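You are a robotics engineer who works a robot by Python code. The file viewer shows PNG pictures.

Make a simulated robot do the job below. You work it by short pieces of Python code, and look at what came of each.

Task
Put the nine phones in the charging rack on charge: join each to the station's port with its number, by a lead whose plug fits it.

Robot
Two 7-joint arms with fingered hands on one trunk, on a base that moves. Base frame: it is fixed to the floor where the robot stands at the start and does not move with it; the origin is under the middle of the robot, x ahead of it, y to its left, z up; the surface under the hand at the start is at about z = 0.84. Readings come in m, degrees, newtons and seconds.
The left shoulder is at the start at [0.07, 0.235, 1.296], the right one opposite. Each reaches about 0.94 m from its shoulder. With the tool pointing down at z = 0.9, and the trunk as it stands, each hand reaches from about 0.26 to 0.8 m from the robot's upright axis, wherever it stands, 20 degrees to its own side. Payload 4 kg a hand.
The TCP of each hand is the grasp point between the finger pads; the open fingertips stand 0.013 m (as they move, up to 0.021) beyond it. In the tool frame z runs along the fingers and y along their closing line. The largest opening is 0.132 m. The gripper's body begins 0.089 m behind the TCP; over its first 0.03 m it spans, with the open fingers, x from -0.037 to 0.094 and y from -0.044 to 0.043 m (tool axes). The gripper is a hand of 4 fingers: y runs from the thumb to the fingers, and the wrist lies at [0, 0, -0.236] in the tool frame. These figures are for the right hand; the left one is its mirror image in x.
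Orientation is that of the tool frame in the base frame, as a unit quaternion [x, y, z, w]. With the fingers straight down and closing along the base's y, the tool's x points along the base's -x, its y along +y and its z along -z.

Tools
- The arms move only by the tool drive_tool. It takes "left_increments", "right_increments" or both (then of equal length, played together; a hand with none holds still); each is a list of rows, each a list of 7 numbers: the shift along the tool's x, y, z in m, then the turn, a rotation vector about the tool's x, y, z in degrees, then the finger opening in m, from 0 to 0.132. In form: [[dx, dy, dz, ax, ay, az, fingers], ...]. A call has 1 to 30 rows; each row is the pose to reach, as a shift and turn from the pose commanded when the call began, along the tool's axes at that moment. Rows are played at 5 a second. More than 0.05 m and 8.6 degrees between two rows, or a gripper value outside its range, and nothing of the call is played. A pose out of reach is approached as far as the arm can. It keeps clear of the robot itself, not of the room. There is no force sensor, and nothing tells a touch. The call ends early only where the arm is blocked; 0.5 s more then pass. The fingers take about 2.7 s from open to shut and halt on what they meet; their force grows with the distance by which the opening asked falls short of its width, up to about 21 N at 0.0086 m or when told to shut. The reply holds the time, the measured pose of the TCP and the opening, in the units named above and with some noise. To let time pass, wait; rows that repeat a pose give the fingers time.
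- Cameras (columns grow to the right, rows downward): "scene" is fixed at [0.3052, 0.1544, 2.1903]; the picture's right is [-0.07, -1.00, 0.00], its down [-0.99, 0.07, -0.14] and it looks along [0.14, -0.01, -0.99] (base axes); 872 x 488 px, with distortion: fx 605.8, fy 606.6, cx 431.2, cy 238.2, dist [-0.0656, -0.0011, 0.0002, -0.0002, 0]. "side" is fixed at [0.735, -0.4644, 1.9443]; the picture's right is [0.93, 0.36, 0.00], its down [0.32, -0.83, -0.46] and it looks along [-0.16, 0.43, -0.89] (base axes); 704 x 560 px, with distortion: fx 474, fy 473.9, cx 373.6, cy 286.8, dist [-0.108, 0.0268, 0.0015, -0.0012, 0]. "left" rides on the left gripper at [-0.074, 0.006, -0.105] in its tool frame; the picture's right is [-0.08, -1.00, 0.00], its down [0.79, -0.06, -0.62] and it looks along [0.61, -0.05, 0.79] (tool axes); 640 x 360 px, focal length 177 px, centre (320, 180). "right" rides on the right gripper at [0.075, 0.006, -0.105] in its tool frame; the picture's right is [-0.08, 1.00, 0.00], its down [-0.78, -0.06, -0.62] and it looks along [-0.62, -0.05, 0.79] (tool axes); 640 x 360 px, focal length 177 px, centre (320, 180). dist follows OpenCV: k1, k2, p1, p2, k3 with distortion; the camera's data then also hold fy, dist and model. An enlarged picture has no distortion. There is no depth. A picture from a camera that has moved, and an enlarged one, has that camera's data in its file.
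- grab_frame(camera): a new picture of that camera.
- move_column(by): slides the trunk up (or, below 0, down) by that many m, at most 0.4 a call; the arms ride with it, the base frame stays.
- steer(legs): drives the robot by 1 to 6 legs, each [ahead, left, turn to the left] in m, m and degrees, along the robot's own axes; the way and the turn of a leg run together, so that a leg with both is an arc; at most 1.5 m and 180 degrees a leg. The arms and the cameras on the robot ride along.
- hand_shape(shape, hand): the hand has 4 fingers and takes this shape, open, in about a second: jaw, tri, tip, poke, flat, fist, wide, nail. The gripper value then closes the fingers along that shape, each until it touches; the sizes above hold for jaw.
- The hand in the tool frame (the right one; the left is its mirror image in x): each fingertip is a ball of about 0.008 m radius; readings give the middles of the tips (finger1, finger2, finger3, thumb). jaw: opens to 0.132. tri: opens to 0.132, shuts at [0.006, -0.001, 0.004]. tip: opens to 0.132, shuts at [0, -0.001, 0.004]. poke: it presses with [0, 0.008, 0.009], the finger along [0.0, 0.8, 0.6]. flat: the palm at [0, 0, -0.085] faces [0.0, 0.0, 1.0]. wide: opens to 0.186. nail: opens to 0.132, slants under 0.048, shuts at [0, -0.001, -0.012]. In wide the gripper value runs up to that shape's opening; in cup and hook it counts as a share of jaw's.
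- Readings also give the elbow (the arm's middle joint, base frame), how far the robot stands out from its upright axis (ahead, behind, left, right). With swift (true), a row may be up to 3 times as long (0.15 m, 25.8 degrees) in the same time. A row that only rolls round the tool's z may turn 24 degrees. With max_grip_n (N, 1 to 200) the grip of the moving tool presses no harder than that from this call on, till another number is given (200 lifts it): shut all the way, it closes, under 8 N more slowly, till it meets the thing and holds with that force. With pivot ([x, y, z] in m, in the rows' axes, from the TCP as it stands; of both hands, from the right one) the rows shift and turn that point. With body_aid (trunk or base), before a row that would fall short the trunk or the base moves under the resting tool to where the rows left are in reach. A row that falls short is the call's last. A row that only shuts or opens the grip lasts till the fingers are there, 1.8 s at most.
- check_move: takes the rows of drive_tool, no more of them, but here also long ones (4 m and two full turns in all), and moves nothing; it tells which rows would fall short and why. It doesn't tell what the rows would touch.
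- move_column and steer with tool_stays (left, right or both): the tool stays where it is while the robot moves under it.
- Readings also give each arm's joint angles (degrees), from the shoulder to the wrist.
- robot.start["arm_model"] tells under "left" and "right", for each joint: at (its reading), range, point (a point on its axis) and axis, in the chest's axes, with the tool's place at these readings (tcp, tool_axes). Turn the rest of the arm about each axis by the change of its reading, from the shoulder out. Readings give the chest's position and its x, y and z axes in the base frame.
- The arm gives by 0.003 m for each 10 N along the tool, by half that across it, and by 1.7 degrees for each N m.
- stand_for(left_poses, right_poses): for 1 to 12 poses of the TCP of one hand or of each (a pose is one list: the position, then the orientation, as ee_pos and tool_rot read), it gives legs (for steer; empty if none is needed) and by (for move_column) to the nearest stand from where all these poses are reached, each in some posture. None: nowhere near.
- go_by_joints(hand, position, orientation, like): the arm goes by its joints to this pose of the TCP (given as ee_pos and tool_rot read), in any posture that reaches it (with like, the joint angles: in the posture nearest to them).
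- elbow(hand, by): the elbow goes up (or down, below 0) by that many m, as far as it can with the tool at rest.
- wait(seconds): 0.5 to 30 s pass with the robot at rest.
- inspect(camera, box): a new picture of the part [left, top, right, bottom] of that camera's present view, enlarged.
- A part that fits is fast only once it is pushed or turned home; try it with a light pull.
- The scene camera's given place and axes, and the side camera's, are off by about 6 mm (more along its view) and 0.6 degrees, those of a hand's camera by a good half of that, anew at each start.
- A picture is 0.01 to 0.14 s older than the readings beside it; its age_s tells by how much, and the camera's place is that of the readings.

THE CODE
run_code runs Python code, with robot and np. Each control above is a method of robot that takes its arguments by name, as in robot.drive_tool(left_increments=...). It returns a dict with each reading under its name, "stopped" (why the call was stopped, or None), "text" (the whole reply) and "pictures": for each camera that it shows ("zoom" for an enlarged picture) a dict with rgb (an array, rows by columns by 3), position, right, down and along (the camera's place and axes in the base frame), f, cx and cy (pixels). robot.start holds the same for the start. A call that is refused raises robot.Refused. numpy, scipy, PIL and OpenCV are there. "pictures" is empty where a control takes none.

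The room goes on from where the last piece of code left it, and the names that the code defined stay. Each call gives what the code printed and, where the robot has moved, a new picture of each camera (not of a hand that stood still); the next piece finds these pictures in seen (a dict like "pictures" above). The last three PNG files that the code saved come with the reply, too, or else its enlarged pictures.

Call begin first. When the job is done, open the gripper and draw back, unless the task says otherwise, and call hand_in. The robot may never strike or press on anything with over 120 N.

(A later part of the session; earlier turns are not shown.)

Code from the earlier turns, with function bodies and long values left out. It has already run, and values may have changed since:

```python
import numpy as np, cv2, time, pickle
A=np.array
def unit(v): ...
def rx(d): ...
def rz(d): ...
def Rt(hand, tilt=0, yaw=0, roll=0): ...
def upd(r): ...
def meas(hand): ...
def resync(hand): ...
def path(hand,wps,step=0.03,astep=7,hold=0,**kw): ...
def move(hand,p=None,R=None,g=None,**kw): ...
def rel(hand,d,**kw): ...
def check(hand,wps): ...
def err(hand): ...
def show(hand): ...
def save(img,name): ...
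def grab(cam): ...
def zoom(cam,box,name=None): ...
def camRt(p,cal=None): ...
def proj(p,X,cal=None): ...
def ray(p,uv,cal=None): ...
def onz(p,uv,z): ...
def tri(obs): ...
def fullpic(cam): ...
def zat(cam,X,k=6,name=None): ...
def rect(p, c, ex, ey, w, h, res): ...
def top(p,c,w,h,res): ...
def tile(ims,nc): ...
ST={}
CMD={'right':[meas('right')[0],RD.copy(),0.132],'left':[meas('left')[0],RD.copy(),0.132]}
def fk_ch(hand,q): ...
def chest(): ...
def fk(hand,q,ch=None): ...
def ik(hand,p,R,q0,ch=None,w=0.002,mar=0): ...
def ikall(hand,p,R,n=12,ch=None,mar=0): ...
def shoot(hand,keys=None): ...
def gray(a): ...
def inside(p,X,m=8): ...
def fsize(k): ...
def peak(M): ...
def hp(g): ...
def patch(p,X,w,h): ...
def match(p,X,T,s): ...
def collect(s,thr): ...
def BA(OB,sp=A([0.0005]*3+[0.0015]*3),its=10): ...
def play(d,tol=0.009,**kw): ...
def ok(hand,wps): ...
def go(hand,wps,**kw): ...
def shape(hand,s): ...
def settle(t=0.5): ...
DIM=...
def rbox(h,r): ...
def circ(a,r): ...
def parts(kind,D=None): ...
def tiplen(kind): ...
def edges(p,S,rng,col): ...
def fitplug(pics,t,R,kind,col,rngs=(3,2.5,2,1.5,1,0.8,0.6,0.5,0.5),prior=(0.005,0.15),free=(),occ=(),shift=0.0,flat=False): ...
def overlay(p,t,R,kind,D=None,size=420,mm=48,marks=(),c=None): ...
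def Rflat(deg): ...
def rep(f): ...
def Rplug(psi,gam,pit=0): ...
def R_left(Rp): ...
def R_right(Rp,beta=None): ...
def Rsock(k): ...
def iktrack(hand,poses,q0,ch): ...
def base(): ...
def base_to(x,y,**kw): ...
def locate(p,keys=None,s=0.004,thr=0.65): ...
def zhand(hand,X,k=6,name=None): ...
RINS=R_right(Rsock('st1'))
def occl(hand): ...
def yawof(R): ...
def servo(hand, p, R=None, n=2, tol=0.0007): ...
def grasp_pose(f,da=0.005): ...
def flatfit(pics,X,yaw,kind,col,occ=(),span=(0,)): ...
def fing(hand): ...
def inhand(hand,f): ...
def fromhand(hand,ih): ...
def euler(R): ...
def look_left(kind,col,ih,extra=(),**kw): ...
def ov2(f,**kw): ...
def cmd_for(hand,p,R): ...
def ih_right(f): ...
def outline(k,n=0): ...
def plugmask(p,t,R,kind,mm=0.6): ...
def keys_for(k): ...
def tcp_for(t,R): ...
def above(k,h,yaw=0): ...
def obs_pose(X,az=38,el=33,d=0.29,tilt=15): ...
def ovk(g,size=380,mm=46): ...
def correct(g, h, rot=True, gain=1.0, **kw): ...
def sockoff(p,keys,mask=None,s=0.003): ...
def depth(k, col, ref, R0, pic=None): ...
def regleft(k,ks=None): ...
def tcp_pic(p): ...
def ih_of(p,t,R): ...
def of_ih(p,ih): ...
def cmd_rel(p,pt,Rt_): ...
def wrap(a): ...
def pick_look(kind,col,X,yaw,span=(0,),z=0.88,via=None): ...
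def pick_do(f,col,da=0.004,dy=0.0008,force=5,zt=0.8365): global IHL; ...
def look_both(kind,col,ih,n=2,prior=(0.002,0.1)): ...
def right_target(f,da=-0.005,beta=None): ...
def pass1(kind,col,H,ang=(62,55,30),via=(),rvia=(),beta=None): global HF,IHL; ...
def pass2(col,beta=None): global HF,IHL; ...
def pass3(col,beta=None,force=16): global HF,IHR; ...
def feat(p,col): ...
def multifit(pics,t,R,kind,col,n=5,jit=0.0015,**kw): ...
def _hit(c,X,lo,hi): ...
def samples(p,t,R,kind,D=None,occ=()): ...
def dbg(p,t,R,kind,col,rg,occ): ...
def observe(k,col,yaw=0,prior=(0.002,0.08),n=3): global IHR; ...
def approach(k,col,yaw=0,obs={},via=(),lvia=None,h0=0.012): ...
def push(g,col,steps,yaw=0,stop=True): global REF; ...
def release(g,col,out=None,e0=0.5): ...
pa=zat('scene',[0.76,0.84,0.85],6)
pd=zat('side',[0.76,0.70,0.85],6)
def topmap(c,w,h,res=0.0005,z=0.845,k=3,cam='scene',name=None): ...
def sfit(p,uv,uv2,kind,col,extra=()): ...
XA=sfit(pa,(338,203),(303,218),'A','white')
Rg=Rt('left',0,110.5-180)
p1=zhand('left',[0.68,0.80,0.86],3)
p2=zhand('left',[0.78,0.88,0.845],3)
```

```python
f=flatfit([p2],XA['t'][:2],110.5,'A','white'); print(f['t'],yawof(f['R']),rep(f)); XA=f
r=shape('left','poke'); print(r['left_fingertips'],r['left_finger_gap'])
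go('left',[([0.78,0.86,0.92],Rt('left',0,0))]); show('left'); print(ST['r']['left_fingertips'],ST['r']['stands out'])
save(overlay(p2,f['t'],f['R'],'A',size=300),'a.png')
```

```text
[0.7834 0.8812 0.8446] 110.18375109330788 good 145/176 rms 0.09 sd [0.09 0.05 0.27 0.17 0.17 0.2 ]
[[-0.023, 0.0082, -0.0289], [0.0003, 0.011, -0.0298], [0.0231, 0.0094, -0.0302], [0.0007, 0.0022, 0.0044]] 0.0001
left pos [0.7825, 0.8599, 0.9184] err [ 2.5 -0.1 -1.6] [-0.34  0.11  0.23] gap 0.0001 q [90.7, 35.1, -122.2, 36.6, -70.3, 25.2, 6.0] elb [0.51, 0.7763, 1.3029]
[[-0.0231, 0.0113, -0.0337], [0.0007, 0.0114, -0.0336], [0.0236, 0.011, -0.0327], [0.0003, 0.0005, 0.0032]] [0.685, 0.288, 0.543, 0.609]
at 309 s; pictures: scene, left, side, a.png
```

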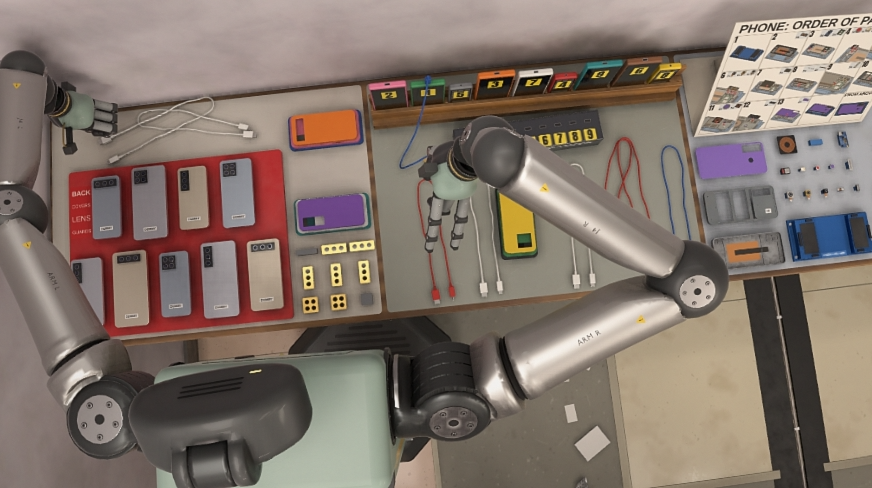

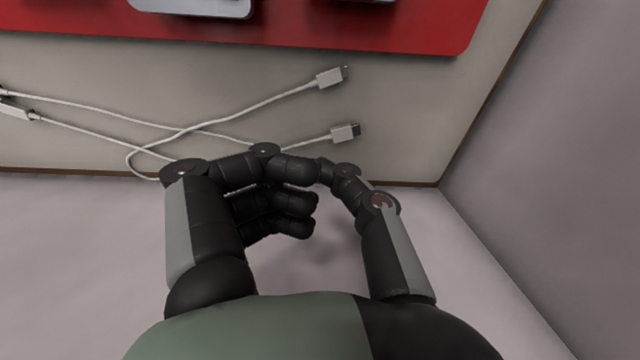

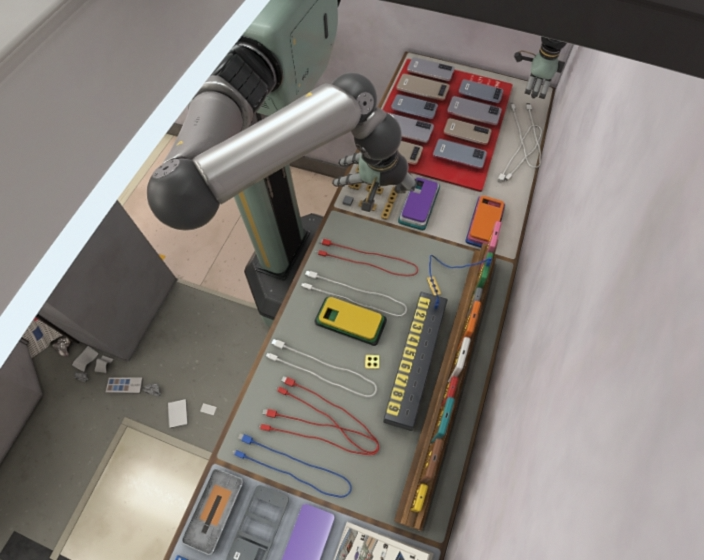

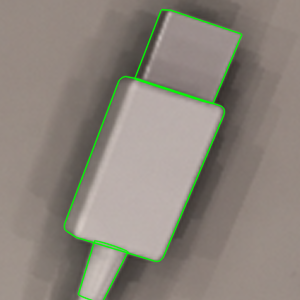

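```python
lib22=r'''
def poke_path(pts,R,z=0.8495+0.0012,lift=0.05,step=0.004):
    # pts: places of the thumb ball's middle
    off=R@A([0,0.0005,0.0032]); P=[A([p[0],p[1],z])-off for p in pts]
    go('left',[(P[0]+[0,0,0.035],R)]); e=A(err('left')[0])/1000; e=np.clip(e,-0.002,0.002)*0.7; P=[p-e for p in P]
    go('left',[(P[0]+[0,0,0.01],R),(P[0],R)],step=0.008)
    path('left',[(p,R) for p in P[1:]],step=step); print(fing('left'),err('left')[0])
    back=unit(P[-2]-P[-1])*0.003
    path('left',[(P[-1]+back+[0,0,0.003],R),(P[-1]+back+[0,0,lift],R)],step=0.015)
def turn_pts(f,yaw1,clear=0.004):
    y0=yawof(f['R']); d=wrap(yaw1-y0); s=np.sign(d); C=f['t']-f['R'][:,0]*0.003; D=DIM[f['kind']]
    ra=0.003+0.011+D['Ls']/2000; w=D['Ws']/2000+0.0078
    pts=[C+rz(y0)@A([ra,-s*(w+clear),0])]
    for a in np.linspace(0,d,max(2,int(abs(d)/8)+1)): pts.append(C+rz(y0+a)@A([ra,-s*w,0]))
    return pts
'''
open('lib22.py','w').write(lib22); exec(lib22)
pts=turn_pts(XA,178); print(A(pts)[[0,1,-1]])
poke_path(pts,Rt('left',8,0))
shape('left','nail'); move('left',[0.78,0.87,0.91],Rt('left',0,-10),0.026,hold=2)
p2=zhand('left',[0.78,0.88,0.845],3,'a.png')
```

```text
[[0.7947 0.9019 0.8446]
 [0.791  0.9005 0.8446]
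 [0.7664 0.8929 0.8446]]
pos [0.7651, 0.8933, 0.8555] f2 [0.0007, 0.0114, -0.0336] th [0.0003, 0.0008, 0.0039] gap 0.0001 [ 0.5 -0.9  0.2]
at 319 s; pictures: scene, left, side, a.png
```

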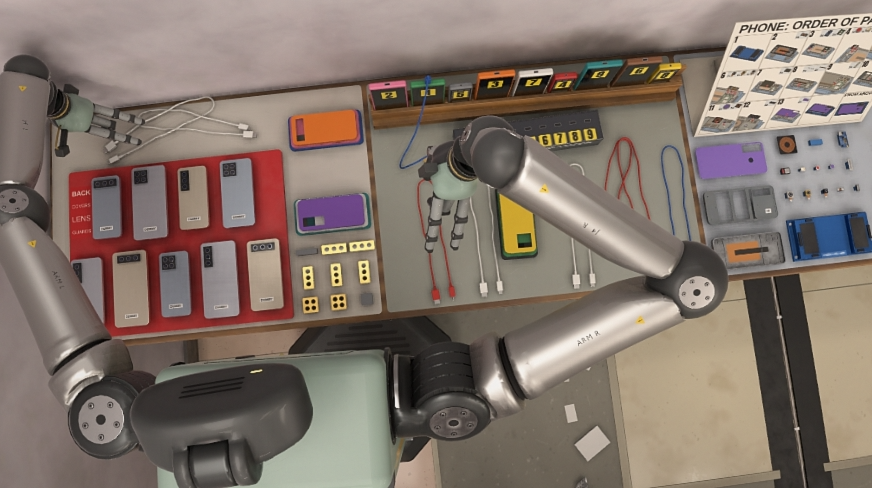

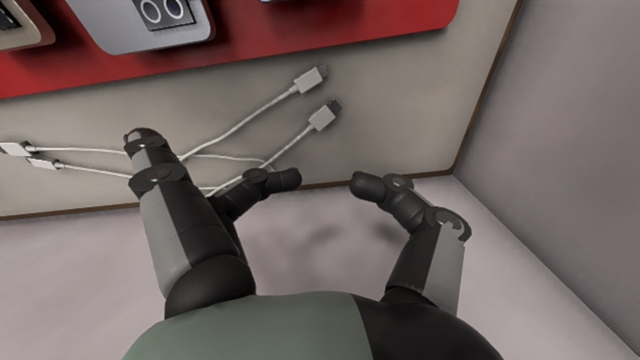

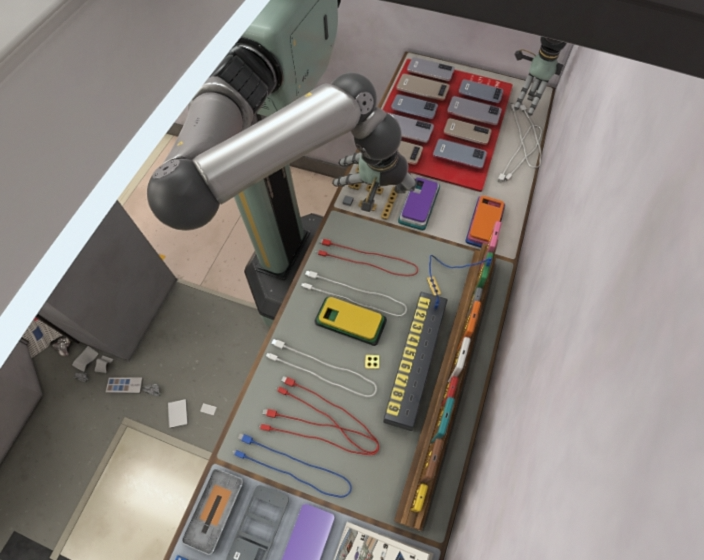

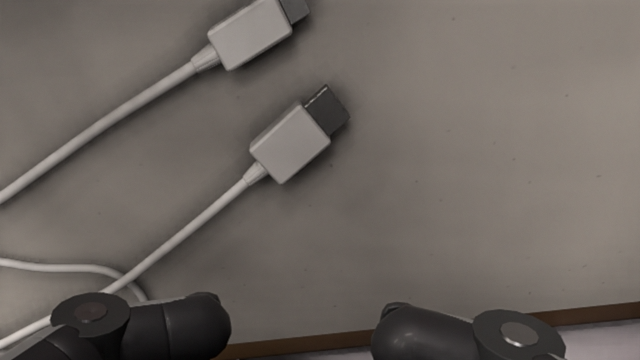

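```python
XA=sfit(p2,(290,143),(328,108),'A','white'); 
X=onz(p2,(250,30),0.848); print(X)
shape('left','tip'); Rg=Rt('left',0,-14); c=XA['t'].copy()
pc,_=cmd_rel(p2,c+Rg[:,1]*0.001,Rg)
go('left',[([pc[0],pc[1],0.88],Rg,0.030)],hold=3); go('left',[([pc[0],pc[1],0.862],Rg),([pc[0],pc[1],0.8535],Rg)],step=0.005); print(fing('left'))
ims=[zoom('left',[240,125,400,215])['rgb']]
move('left',g=0.0,hold=4,max_grip_n=3); print(fing('left'),ST['r']['left_fingertips'])
ims.append(zoom('left',[240,125,400,215])['rgb'])
save(tile(ims,2),'a.png')
```

```text
A [0.7661 0.8707 0.8445] 125.6 good 127/130 rms 0.10 sd [0.09 0.04 0.25 0.17 0.17 0.19]
[0.7323 0.8624 0.848 ]
pos [0.7639, 0.8693, 0.8544] f2 [0.0, 0.0216, 0.0054] th [0.0005, -0.0246, 0.0045] gap 0.0298
pos [0.7648, 0.8712, 0.8544] f2 [0.0, 0.0146, 0.0048] th [-0.0004, -0.0193, 0.0036] gap 0.0166 [[-0.023, 0.096, -0.0067], [0.0, 0.0146, 0.0048], [0.0233, 0.0954, -0.0061], [-0.0004, -0.0193, 0.0036]]
at 325 s; pictures: scene, left, side, a.png
```

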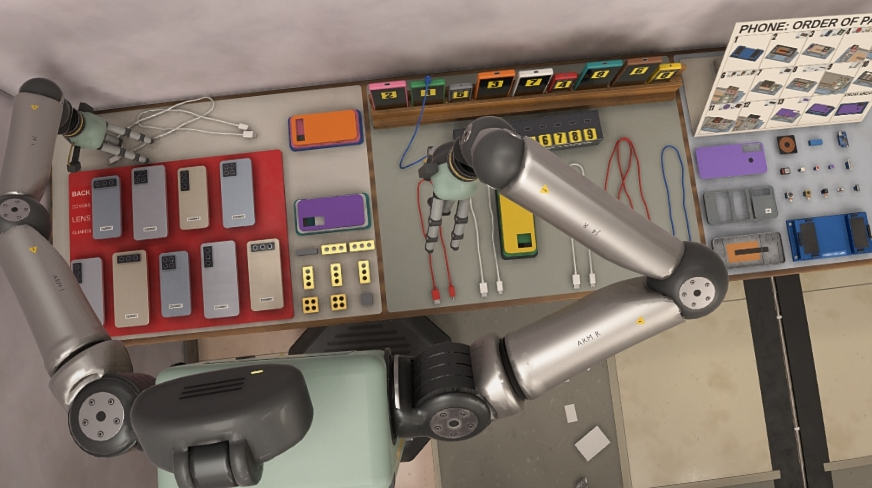

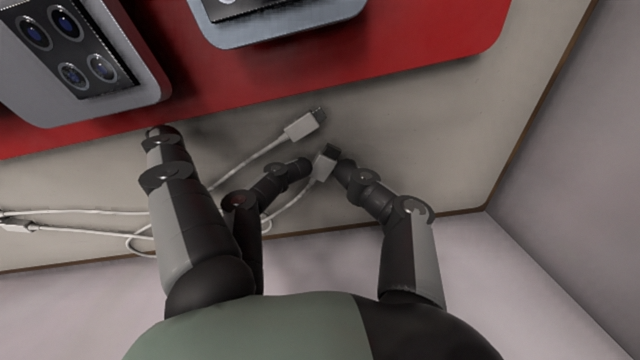

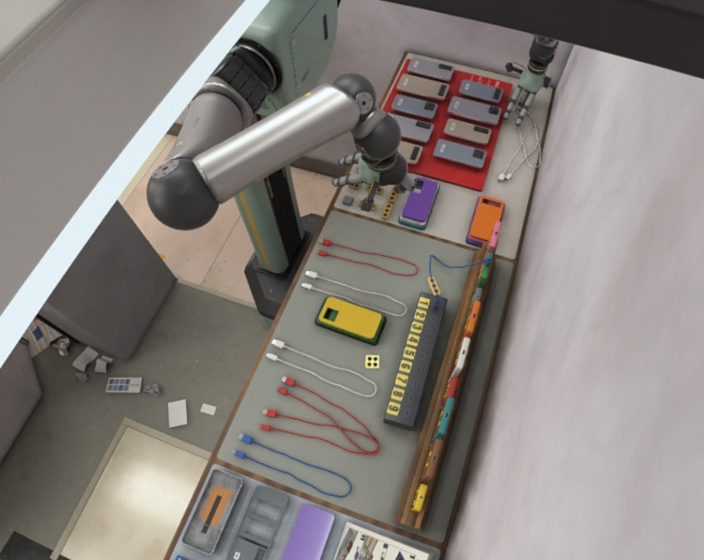

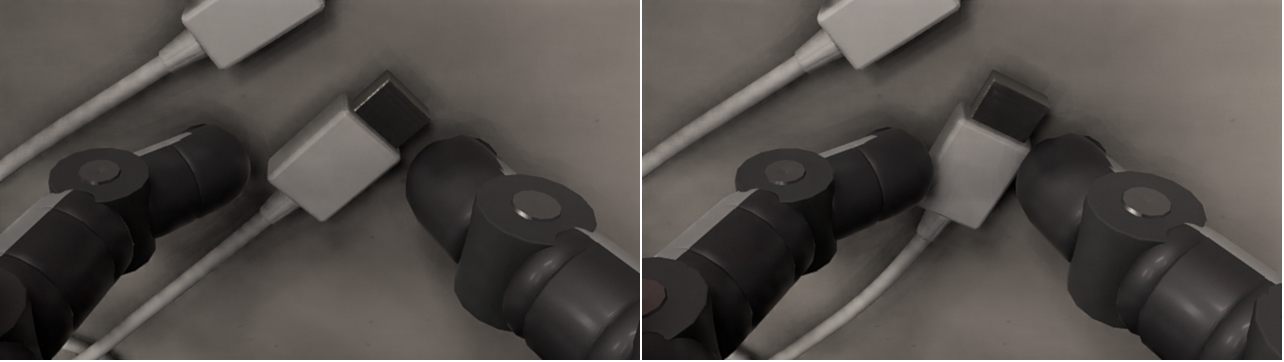

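```python
P0=CMD['left'][0].copy()
go('left',[(P0+[0.02,0.012,0],Rt('left',0,0)),(P0+[0.018,0.022,0],Rt('left',0,18))],step=0.005,astep=3)
ims=[zoom('left',[240,125,400,215])['rgb']]
move('left',g=0.03,hold=2); rel('left',[-0.005,0,0.03],step=0.01); 
shape('left','nail'); move('left',[0.78,0.89,0.885],Rt('left',0,0),0.026,hold=2)
p2=zhand('left',[0.783,0.89,0.845],4); ims.append(p2['rgb'])
save(tile(ims,2),'a.png')
```

```text
at 334 s; pictures: scene, left, side, a.png
```

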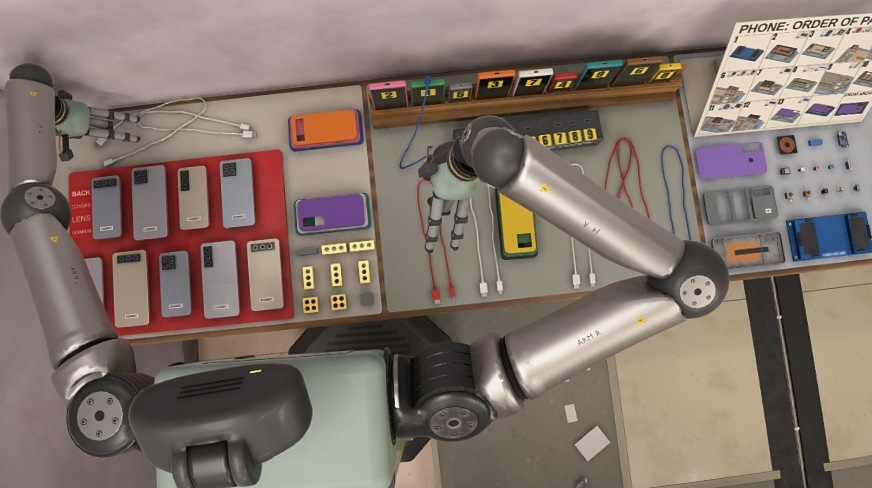

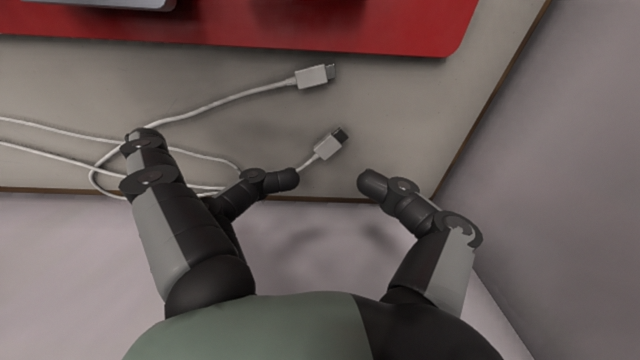

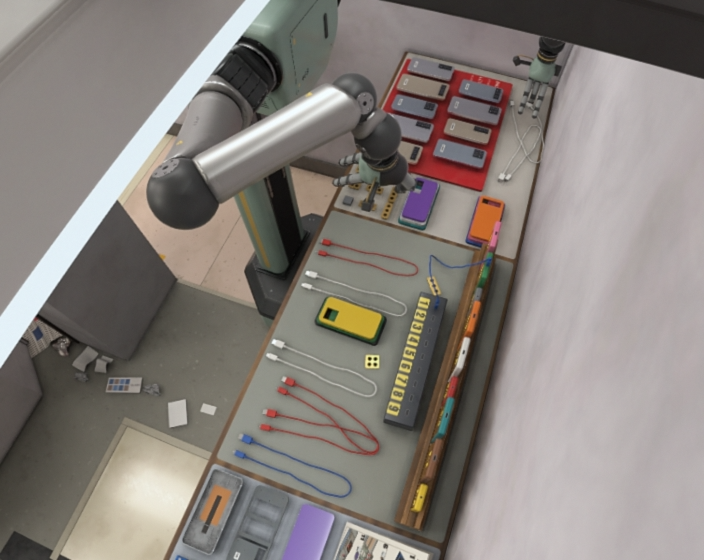

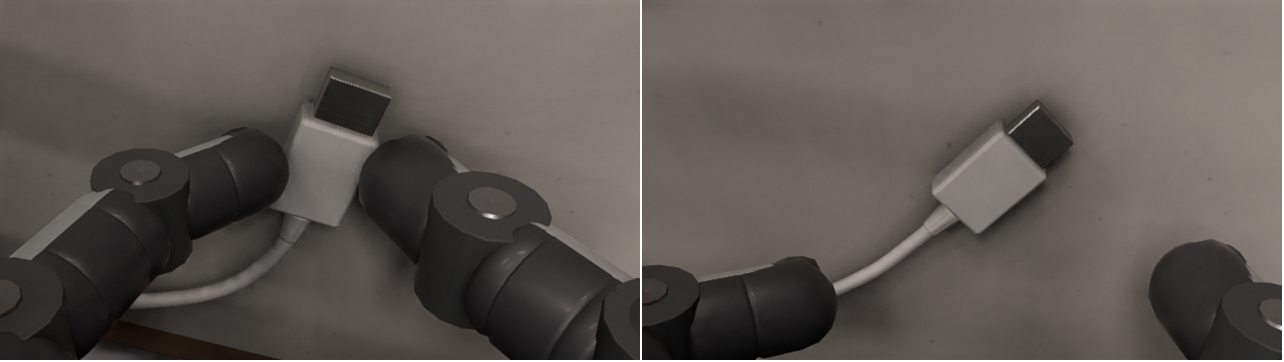

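```python
HY=[None]
def grasp_pose(f,da=0.005):
    return f['t']+f['R'][:,0]*da, Rt('left',0,wrap(yawof(f['R'])-180) if HY[0] is None else HY[0])
move('left',g=0.028,hold=4); print(fing('left'))
XA=sfit(p2,(348,177),(400,135),'A','white')
x0=XA['t'][0]-0.003
for psi in [-25,-28,-31,-34]: print(psi,x0+0.102*np.sin(np.radians(psi))-0.023*np.cos(np.radians(psi))-0.009)
HY[0]=-29
go('left',[([x0,XA['t'][1]+0.003,0.885],Rt('left',0,HY[0]))])
pl=zhand('left',XA['t'],4); f=flatfit([pl],XA['t'][:2],yawof(XA['R']),'A','white',occ=occl('left')); f['pics']=[pl]; f['sh']=np.zeros((1,3)); print(f['t'],yawof(f['R']),rep(f)); show('left')
save(ov2(f,size=318)[0],'a.png')
```

```text
pos [0.7812, 0.8896, 0.8834] f2 [-0.0001, 0.0216, -0.011] th [0.0002, -0.0238, -0.0126] gap 0.0294
A [0.7825 0.8936 0.8443] 138.2 good 122/128 rms 0.10 sd [0.11 0.04 0.21 0.17 0.17 0.17]
-25 0.706504443155906
-28 0.7022626909153842
-31 0.6982078533983261
-34 0.6943510446325182
[0.783  0.8926 0.8442] 138.42453053031167 good 111/124 rms 0.08 sd [0.1  0.05 0.22 0.17 0.17 0.18]
left pos [0.7812, 0.8942, 0.8843] err [ 1.7 -2.4 -0.7] [-0.03 -0.11  0.04] gap 0.0294 q [89.1, 32.5, -139.8, 32.3, -56.5, 39.7, -16.2] elb [0.5157, 0.7669, 1.2807]
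at 337 s; pictures: scene, left, side, a.png
```

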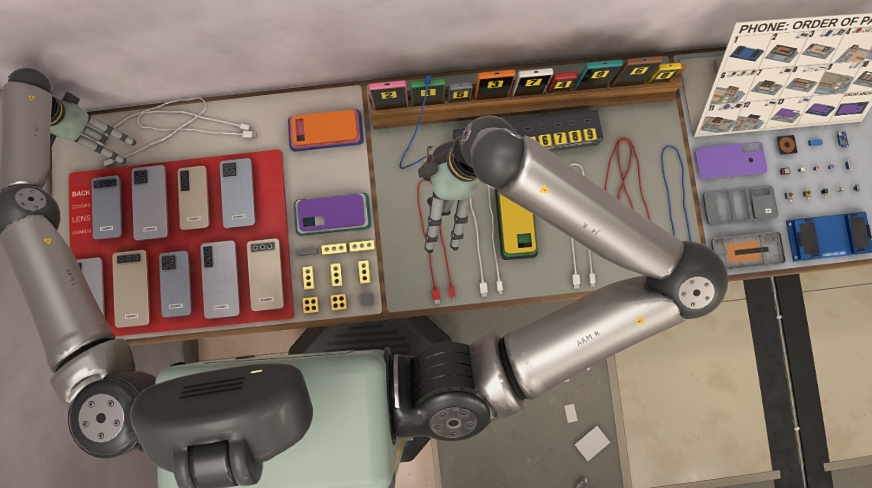

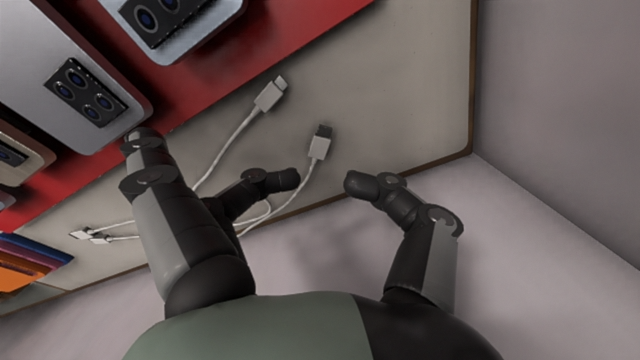

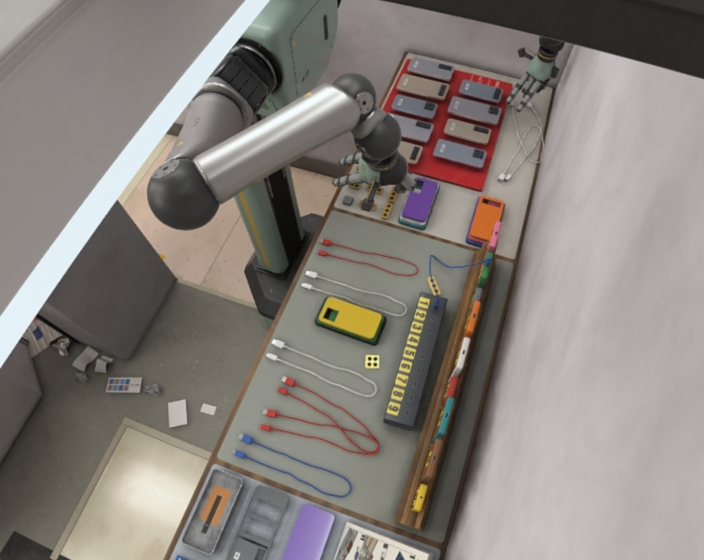

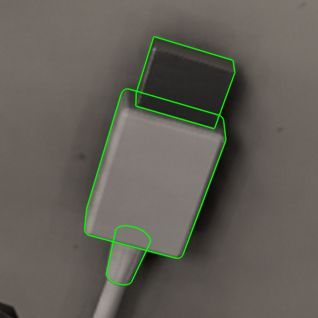

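```python
r=upd(robot.move_column(by=-0.04,tool_stays='both')); print(r['stopped'],r['chest position']); settle(); resync('left'); resync('right'); show('left')
HY[0]=-24
go('left',[([x0,XA['t'][1]+0.003,0.885],Rt('left',0,HY[0]))])
pl=zhand('left',XA['t'],4); f=flatfit([pl],f['t'][:2],yawof(f['R']),'A','white',occ=occl('left')); f['pics']=[pl]; print(f['t'],yawof(f['R']),rep(f))
ims=pick_do(f,'white',da=0.003); HY[0]=None
save(tile(ims,2),'a.png')
```

```text
None [0.1406, 0.3715, 1.2767]
left pos [0.7813, 0.894, 0.8844] err [0. 0. 0.] [0. 0. 0.] gap 0.0294 q [93.5, 34.1, -137.8, 35.0, -61.9, 37.7, -19.4] elb [0.5123, 0.7775, 1.2698]
[0.7817 0.8928 0.8448] 138.3383765234574 good 117/125 rms 0.08 sd [0.1  0.05 0.22 0.17 0.17 0.17]
fine [1.0527 0.2766] good 103/119 rms 0.07 sd [0.14 0.06 0.2  0.17 0.17 0.19] zerr -0.6
pos [0.7783, 0.8946, 0.8395] f2 [-0.0001, 0.0216, -0.011] th [0.0002, -0.0238, -0.0126] gap 0.0287
pos [0.78, 0.8945, 0.8524] f2 [-0.0002, 0.011, -0.0102] th [0.0005, -0.0169, -0.0121] gap 0.0087
in hand [ 4.3131 -2.6155 -0.733 ] [ 1.  -3.5 -1.3] good 64/85 rms 0.06 sd [0.48 0.14 0.65 1.19 0.91 0.29]
at 345 s; pictures: scene, left, side, a.png
```

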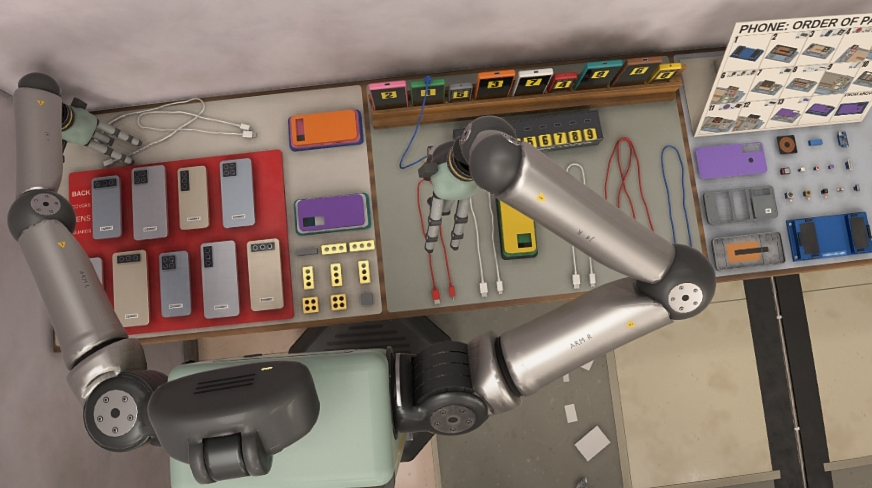

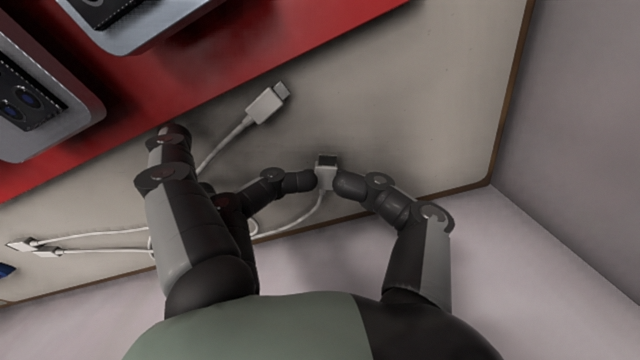

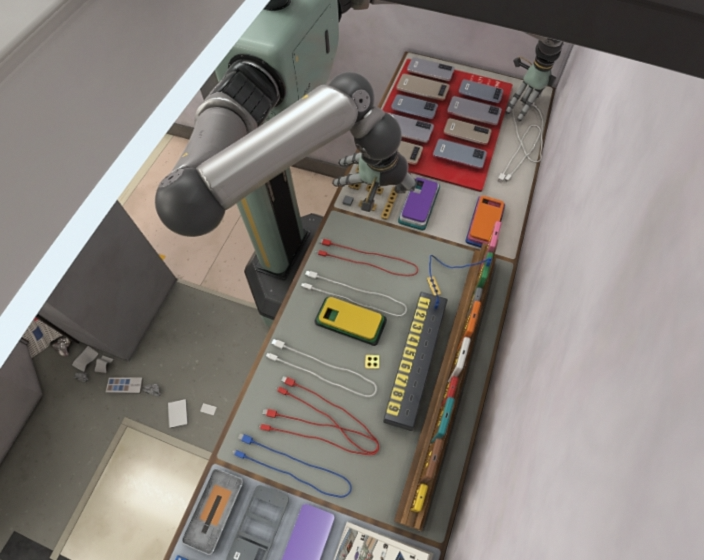

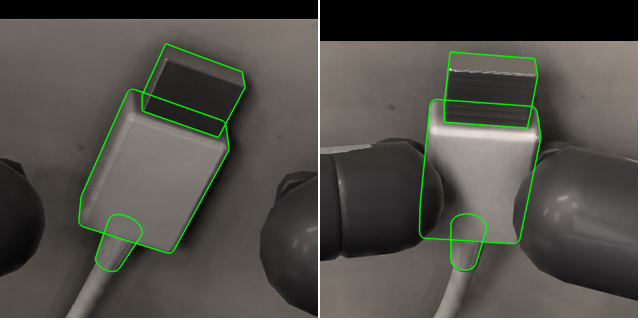

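```python
rel('left',[0,0,-0.008],step=0.004); move('left',g=0.022,hold=2); print(fing('left'))
ims=[zoom('left',[267,145,373,205])['rgb']]
for z in [0.838,0.836,0.8345]:
    move('left',np.r_[CMD['left'][0][:2],z],step=0.004); print(z,fing('left'),ST['r']['left_fingertips'][0],ST['r']['left_fingertips'][2],err('left')[1])
    if meas('left')[0][2]<0.8376: break
ims.append(zoom('left',[267,145,373,205])['rgb'])
save(tile(ims,2),'a.png')
```

```text
pos [0.7803, 0.8949, 0.8417] f2 [0.0, 0.0191, -0.0115] th [0.0008, -0.0204, -0.0125] gap 0.0217
0.838 pos [0.779, 0.8944, 0.8386] f2 [0.0, 0.0191, -0.0115] th [0.0008, -0.0204, -0.0125] gap 0.022 [-0.0223, 0.1045, -0.0144] [0.0228, 0.1025, -0.0116] [-0.42  0.21  0.1 ]
0.836 pos [0.7788, 0.8942, 0.8381] f2 [0.0, 0.0191, -0.0115] th [0.0008, -0.0204, -0.0125] gap 0.022 [-0.0238, 0.104, -0.0138] [0.0228, 0.1025, -0.0116] [-0.63  0.37  0.21]
0.8345 pos [0.7771, 0.8929, 0.8388] f2 [0.0, 0.0191, -0.0115] th [0.0008, -0.0204, -0.0125] gap 0.022 [-0.0229, 0.1015, -0.0117] [0.0228, 0.1025, -0.0116] [-0.91  0.66  0.46]
at 351 s; pictures: scene, left, side, a.png
```

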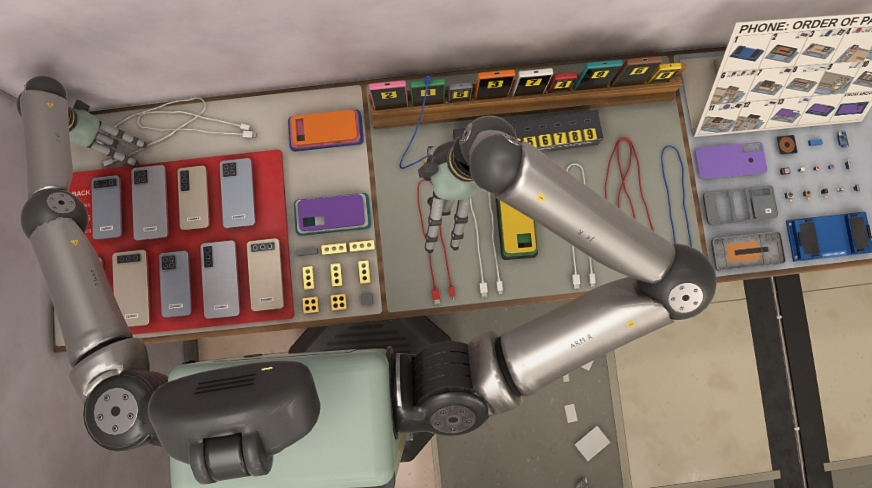

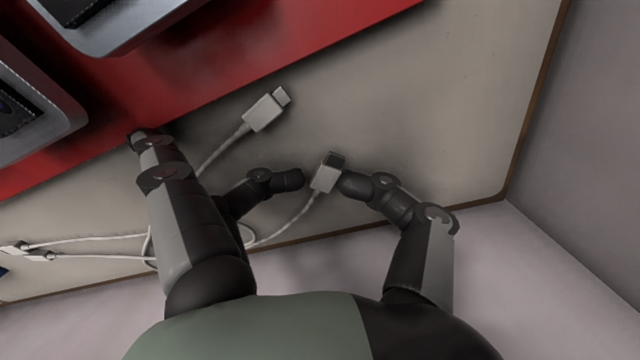

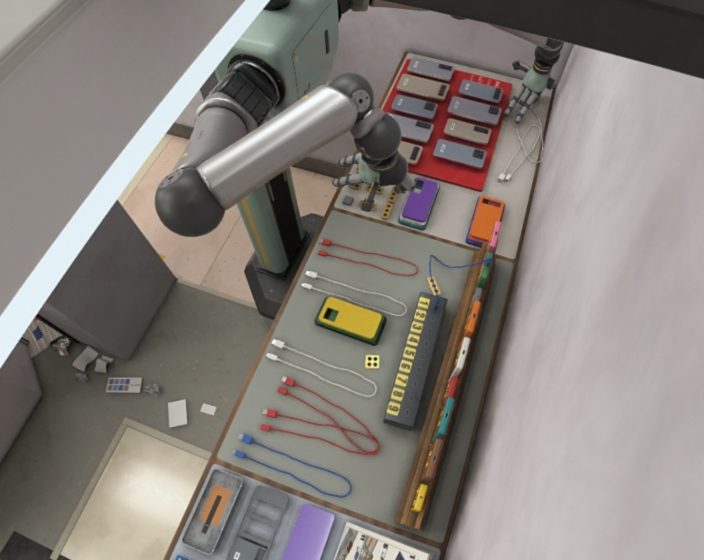

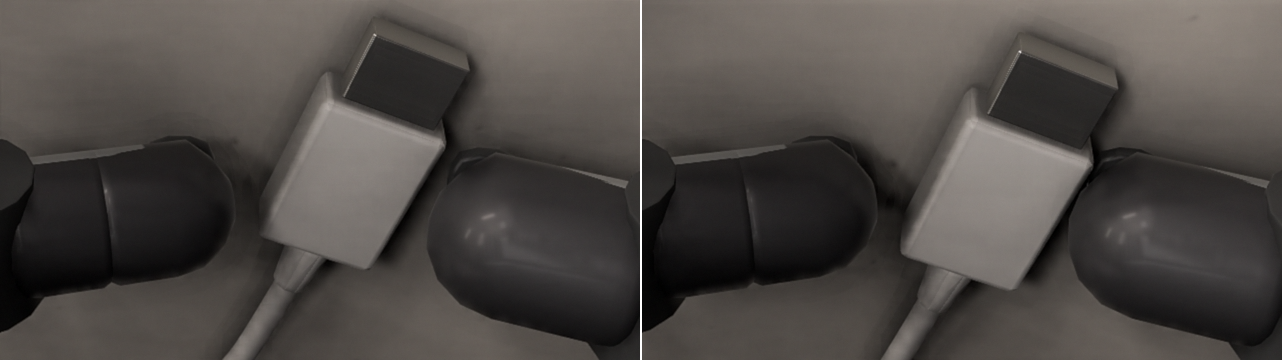

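```python
ROLL=[-1.2]
def grasp_pose(f,da=0.005):
    return f['t']+f['R'][:,0]*da, Rt('left',0,wrap(yawof(f['R'])-180) if HY[0] is None else HY[0])@rx(ROLL[0])
rel('left',[0,0,0.02],step=0.005); move('left',g=0.028,hold=2)
HY[0]=-24; ROLL[0]=-2.7
go('left',[(CMD['left'][0]+[0,0,0.02],Rt('left',0,-24)@rx(-2.7))])
pl=zhand('left',XA['t'],4); f=flatfit([pl],f['t'][:2],yawof(f['R']),'A','white',occ=occl('left')); f['pics']=[pl]; print(f['t'],yawof(f['R']),rep(f))
ims=pick_do(f,'white',da=0.003,zt=0.8355); HY[0]=None; ROLL[0]=-1.2
save(tile(ims,2),'a.png')
```

```text
[0.7822 0.8956 0.8441] 137.6602788316079 good 115/127 rms 0.07 sd [0.1  0.05 0.21 0.17 0.17 0.18]
fine [ 1.5448 -0.0609] good 107/120 rms 0.07 sd [0.13 0.06 0.2  0.17 0.17 0.19] zerr -1.6
pos [0.779, 0.8955, 0.8376] f2 [-0.0001, 0.022, -0.0099] th [0.0, -0.0235, -0.0131] gap 0.0277
pos [0.778, 0.8955, 0.8505] f2 [-0.0002, 0.0134, -0.0107] th [-0.0007, -0.0177, -0.0124] gap 0.0126
in hand [ 3.2478 -1.9306 -6.1888] [ -0.1  -0.4 -13.8] good 66/95 rms 0.08 sd [0.47 0.18 0.63 1.68 1.09 0.42]
at 359 s; pictures: scene, left, side, a.png
```

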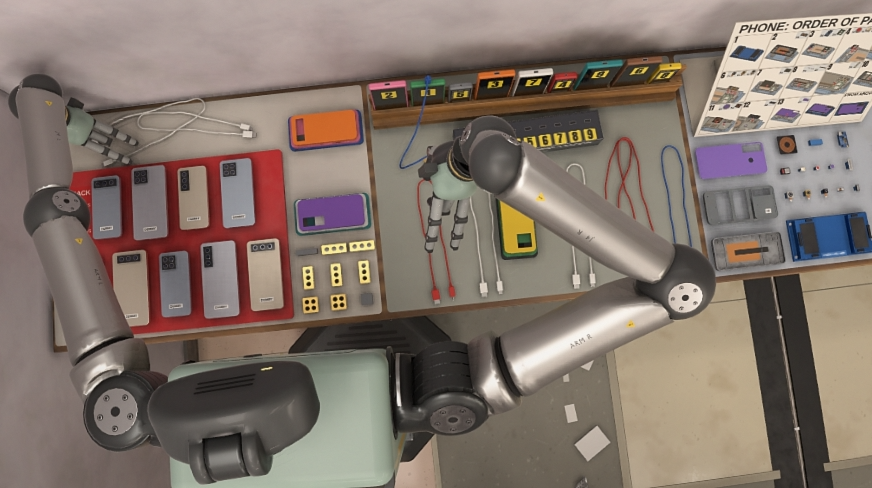

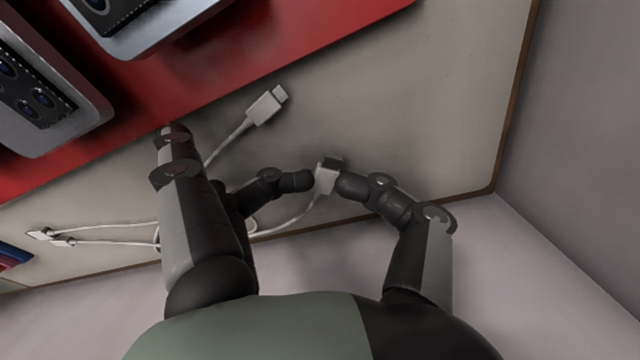

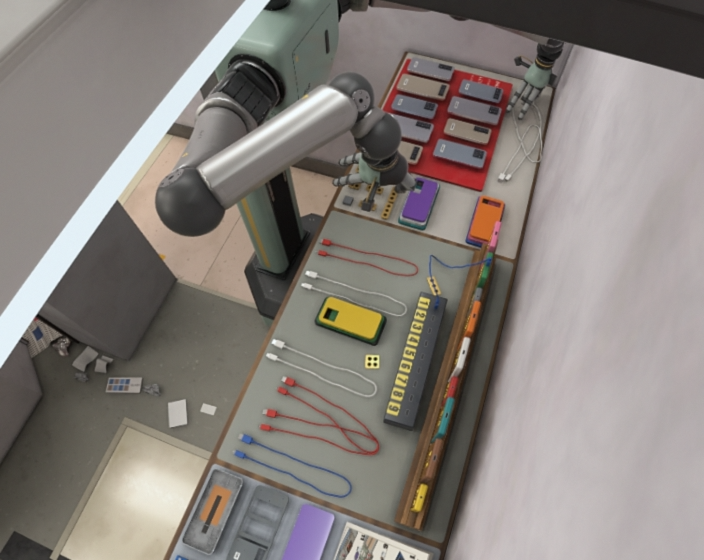

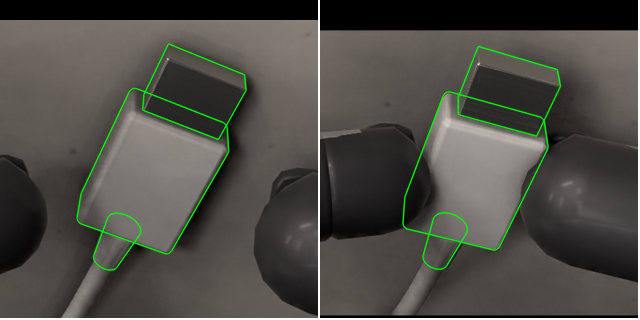

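```python
go('left',[([0.775,0.88,0.92],None),([0.76,0.80,1.03],R_left(Rplug(110,15,0))),([0.75,0.74,1.15],R_left(Rplug(100,40,0)))],step=0.016,astep=5); show('left'); print(fing('left'),ST['r']['stands out'])
ch=chest(); q=ST['r']['left_joint angles']
for ang in [(100,65,0),(85,65,0),(75,70,10)]:
    print(ang,iktrack('left',[([0.75,0.72,1.3],R_left(Rplug(*ang))),([0.75,0.72,1.47],R_left(Rplug(*ang))),([0.62,0.5,1.47],R_left(Rplug(*ang)))],q,ch))
zat('side',[0.78,0.72,0.92],4,'a.png');
```

```text
left pos [0.7495, 0.7394, 1.1491] err [-0.5 -0.6 -0.9] [-0.13  0.13 -0.19] gap 0.0123 q [131.5, 63.5, -117.7, 115.8, -71.2, -14.3, -31.5] elb [0.3585, 0.8953, 1.3811]
pos [0.7495, 0.7394, 1.1491] f2 [-0.0006, 0.012, -0.0107] th [-0.0007, -0.0177, -0.0124] gap 0.0123 [0.64, 0.288, 0.623, 0.604]
(100, 65, 0) [(array([ 141.,   63., -112.,  125.,  -73.,  -29.,  -25.]), np.float64(0.0), array([0.33, 0.91, 1.4 ])), (array([ 154.,   52., -107.,  104.,  -80.,  -10.,  -34.]), np.float64(0.0), array([0.32, 0.87, 1.48])), (array([ 166.,   31., -103.,  120.,  -80.,    5.,    3.]), np.float64(2.98), array([0.28, 0.77, 1.57]))]
(85, 65, 0) [(array([ 140.,   76., -110.,  123.,  -59.,  -18.,  -51.]), np.float64(0.0), array([0.28, 0.94, 1.35])), (array([ 151.,   61., -104.,  102.,  -72.,   -2.,  -52.]), np.float64(0.0), array([0.3 , 0.9 , 1.44])), (array([164.,  37., -98., 123., -80.,   6.,  -7.]), np.float64(0.0), array([0.29, 0.8 , 1.55]))]
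(75, 70, 10) [(array([ 137.,   85., -111.,  121.,  -44.,   -7.,  -60.]), np.float64(0.0), array([0.25, 0.96, 1.3 ])), (array([ 150.,   69., -104.,  103.,  -59.,    7.,  -54.]), np.float64(0.0), array([0.29, 0.93, 1.39])), (array([160.,  50., -96., 129., -69.,   1.,  -8.]), np.float64(0.0), array([0.29, 0.86, 1.5 ]))]
at 365 s; pictures: scene, left, side, a.png
```

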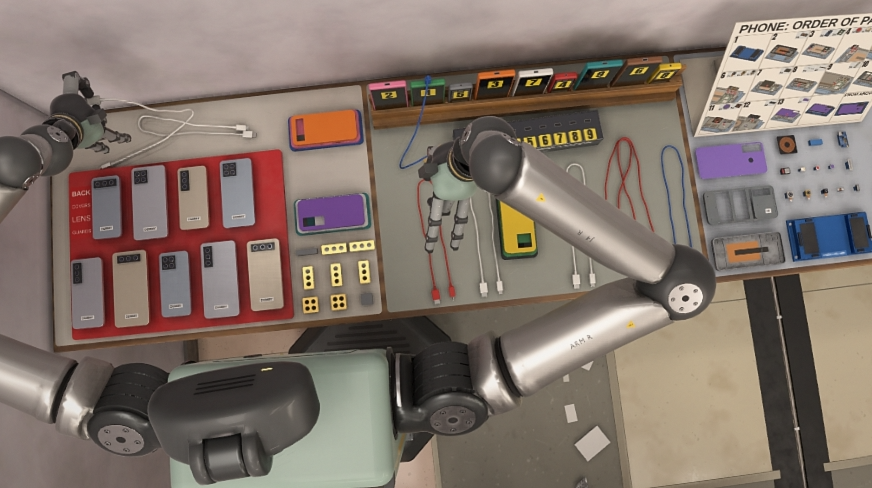

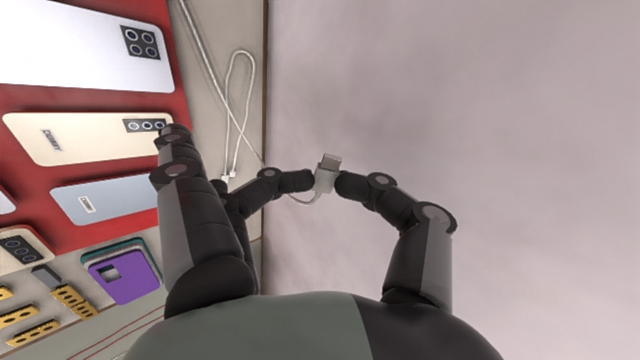

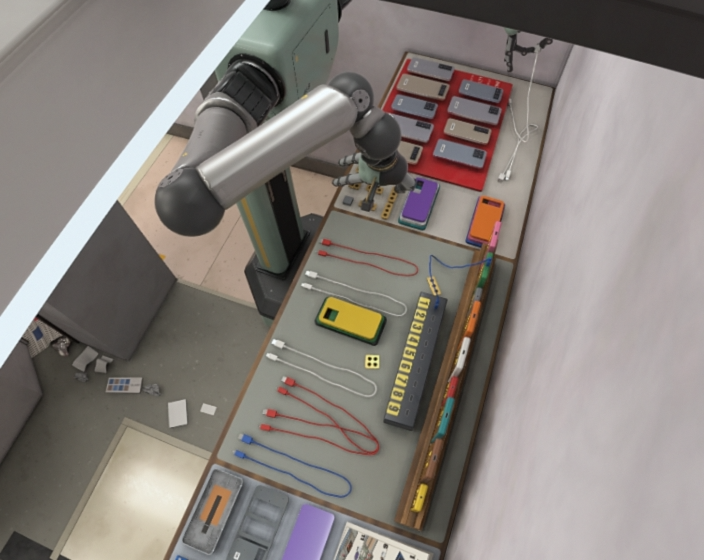

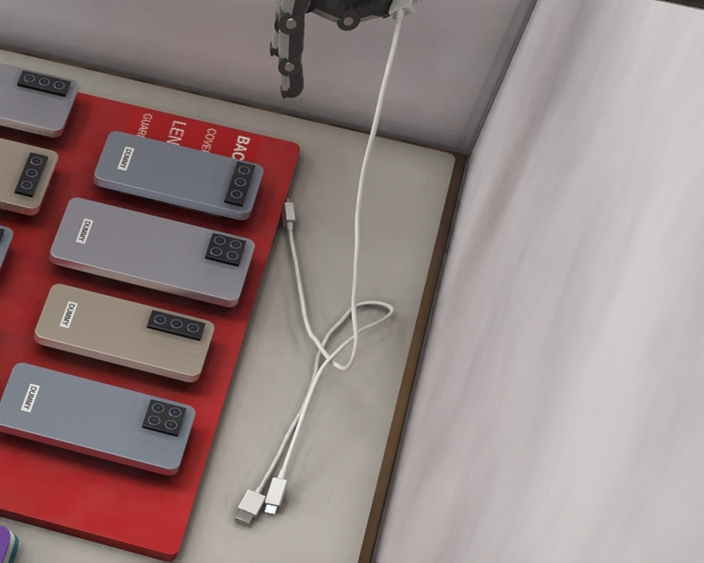

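```python
base_to(0.14,0.28)
go('left',[([0.76,0.67,1.30],R_left(Rplug(90,60,0)))],step=0.012,astep=4); show('left'); print(fing('left'),ST['r']['stands out'])
zat('side',[0.78,0.70,0.92],4,'a.png');
```

```text
base [ 0.1379  0.2775 -0.2   ] [0.642, 0.288, 0.618, 0.61]
left pos [0.7581, 0.6722, 1.2991] err [-1.9  2.2 -0.9] [ 0.05  0.02 -0.25] gap 0.0122 q [141.0, 76.3, -109.1, 118.2, -65.7, -14.6, -51.4] elb [0.2885, 0.8449, 1.3536]
pos [0.7581, 0.6722, 1.2991] f2 [-0.0006, 0.012, -0.0107] th [-0.0007, -0.0177, -0.0124] gap 0.0122 [0.635, 0.288, 0.641, 0.61]
at 372 s; pictures: scene, right, left, side, a.png
```

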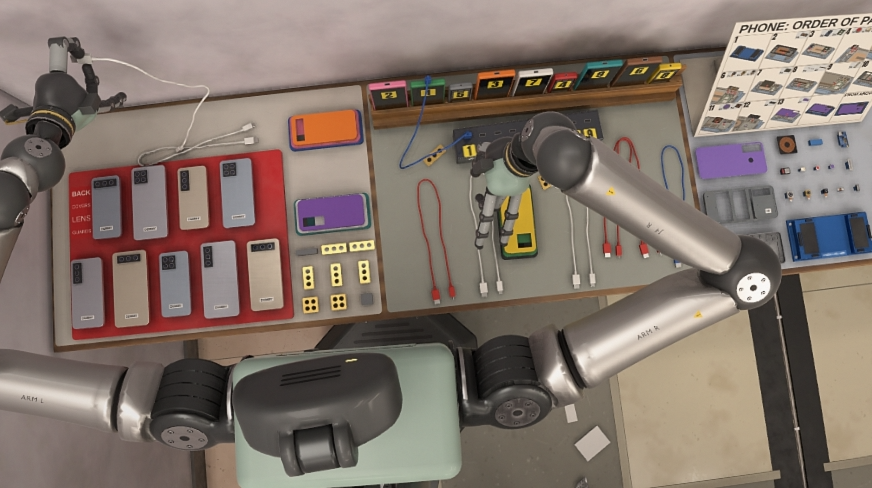

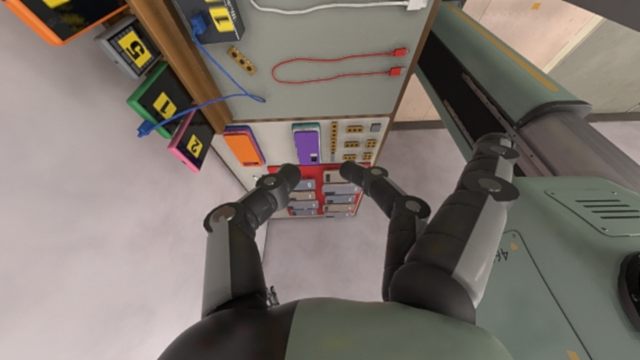

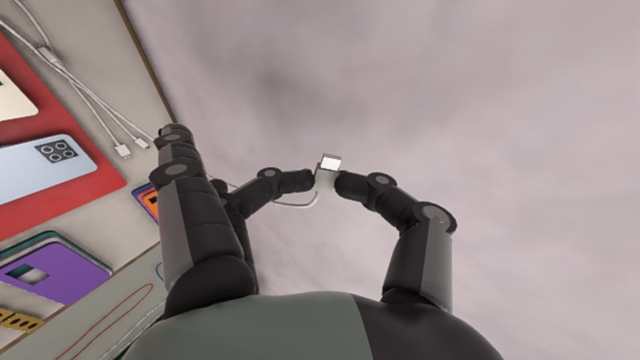

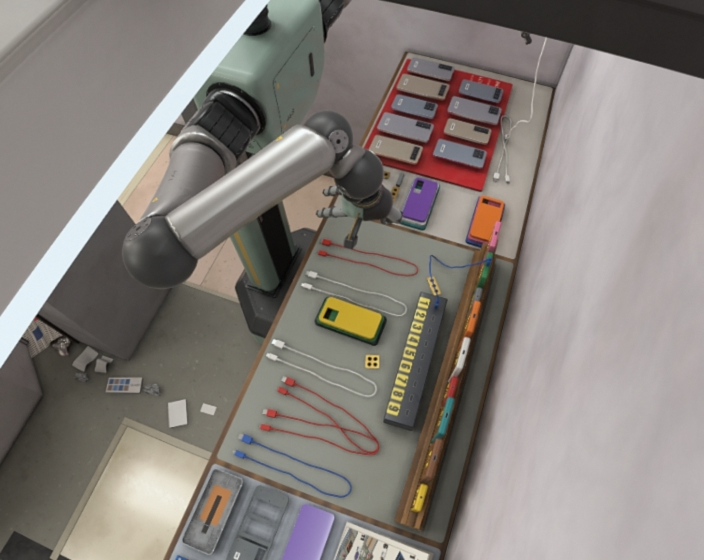

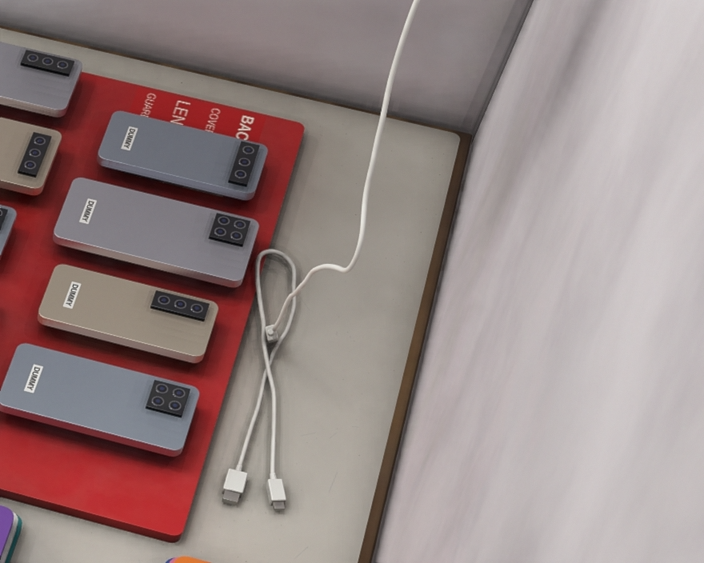

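```python
go('left',[([0.75,0.68,1.42],R_left(Rplug(88,62,0)))],step=0.012,astep=4); settle(1.0); show('left'); print(fing('left'),ST['r']['stands out'])
pd=zat('side',[0.75,0.68,0.98],4); ps=zat('scene',[0.75,0.68,0.98],4); save(tile([pd['rgb'],ps['rgb']],2),'a.png')
```

```text
left pos [0.7486, 0.6803, 1.4225] err [-1.4  0.3  2.5] [-0.14 -0.12  0.03] gap 0.0118 q [150.0, 69.4, -103.7, 105.7, -74.0, -3.6, -55.1] elb [0.2925, 0.8302, 1.4002]
pos [0.7486, 0.6803, 1.4225] f2 [-0.0006, 0.012, -0.0107] th [-0.0007, -0.0177, -0.0124] gap 0.0118 [0.624, 0.288, 0.624, 0.61]
at 378 s; pictures: scene, left, side, a.png
```

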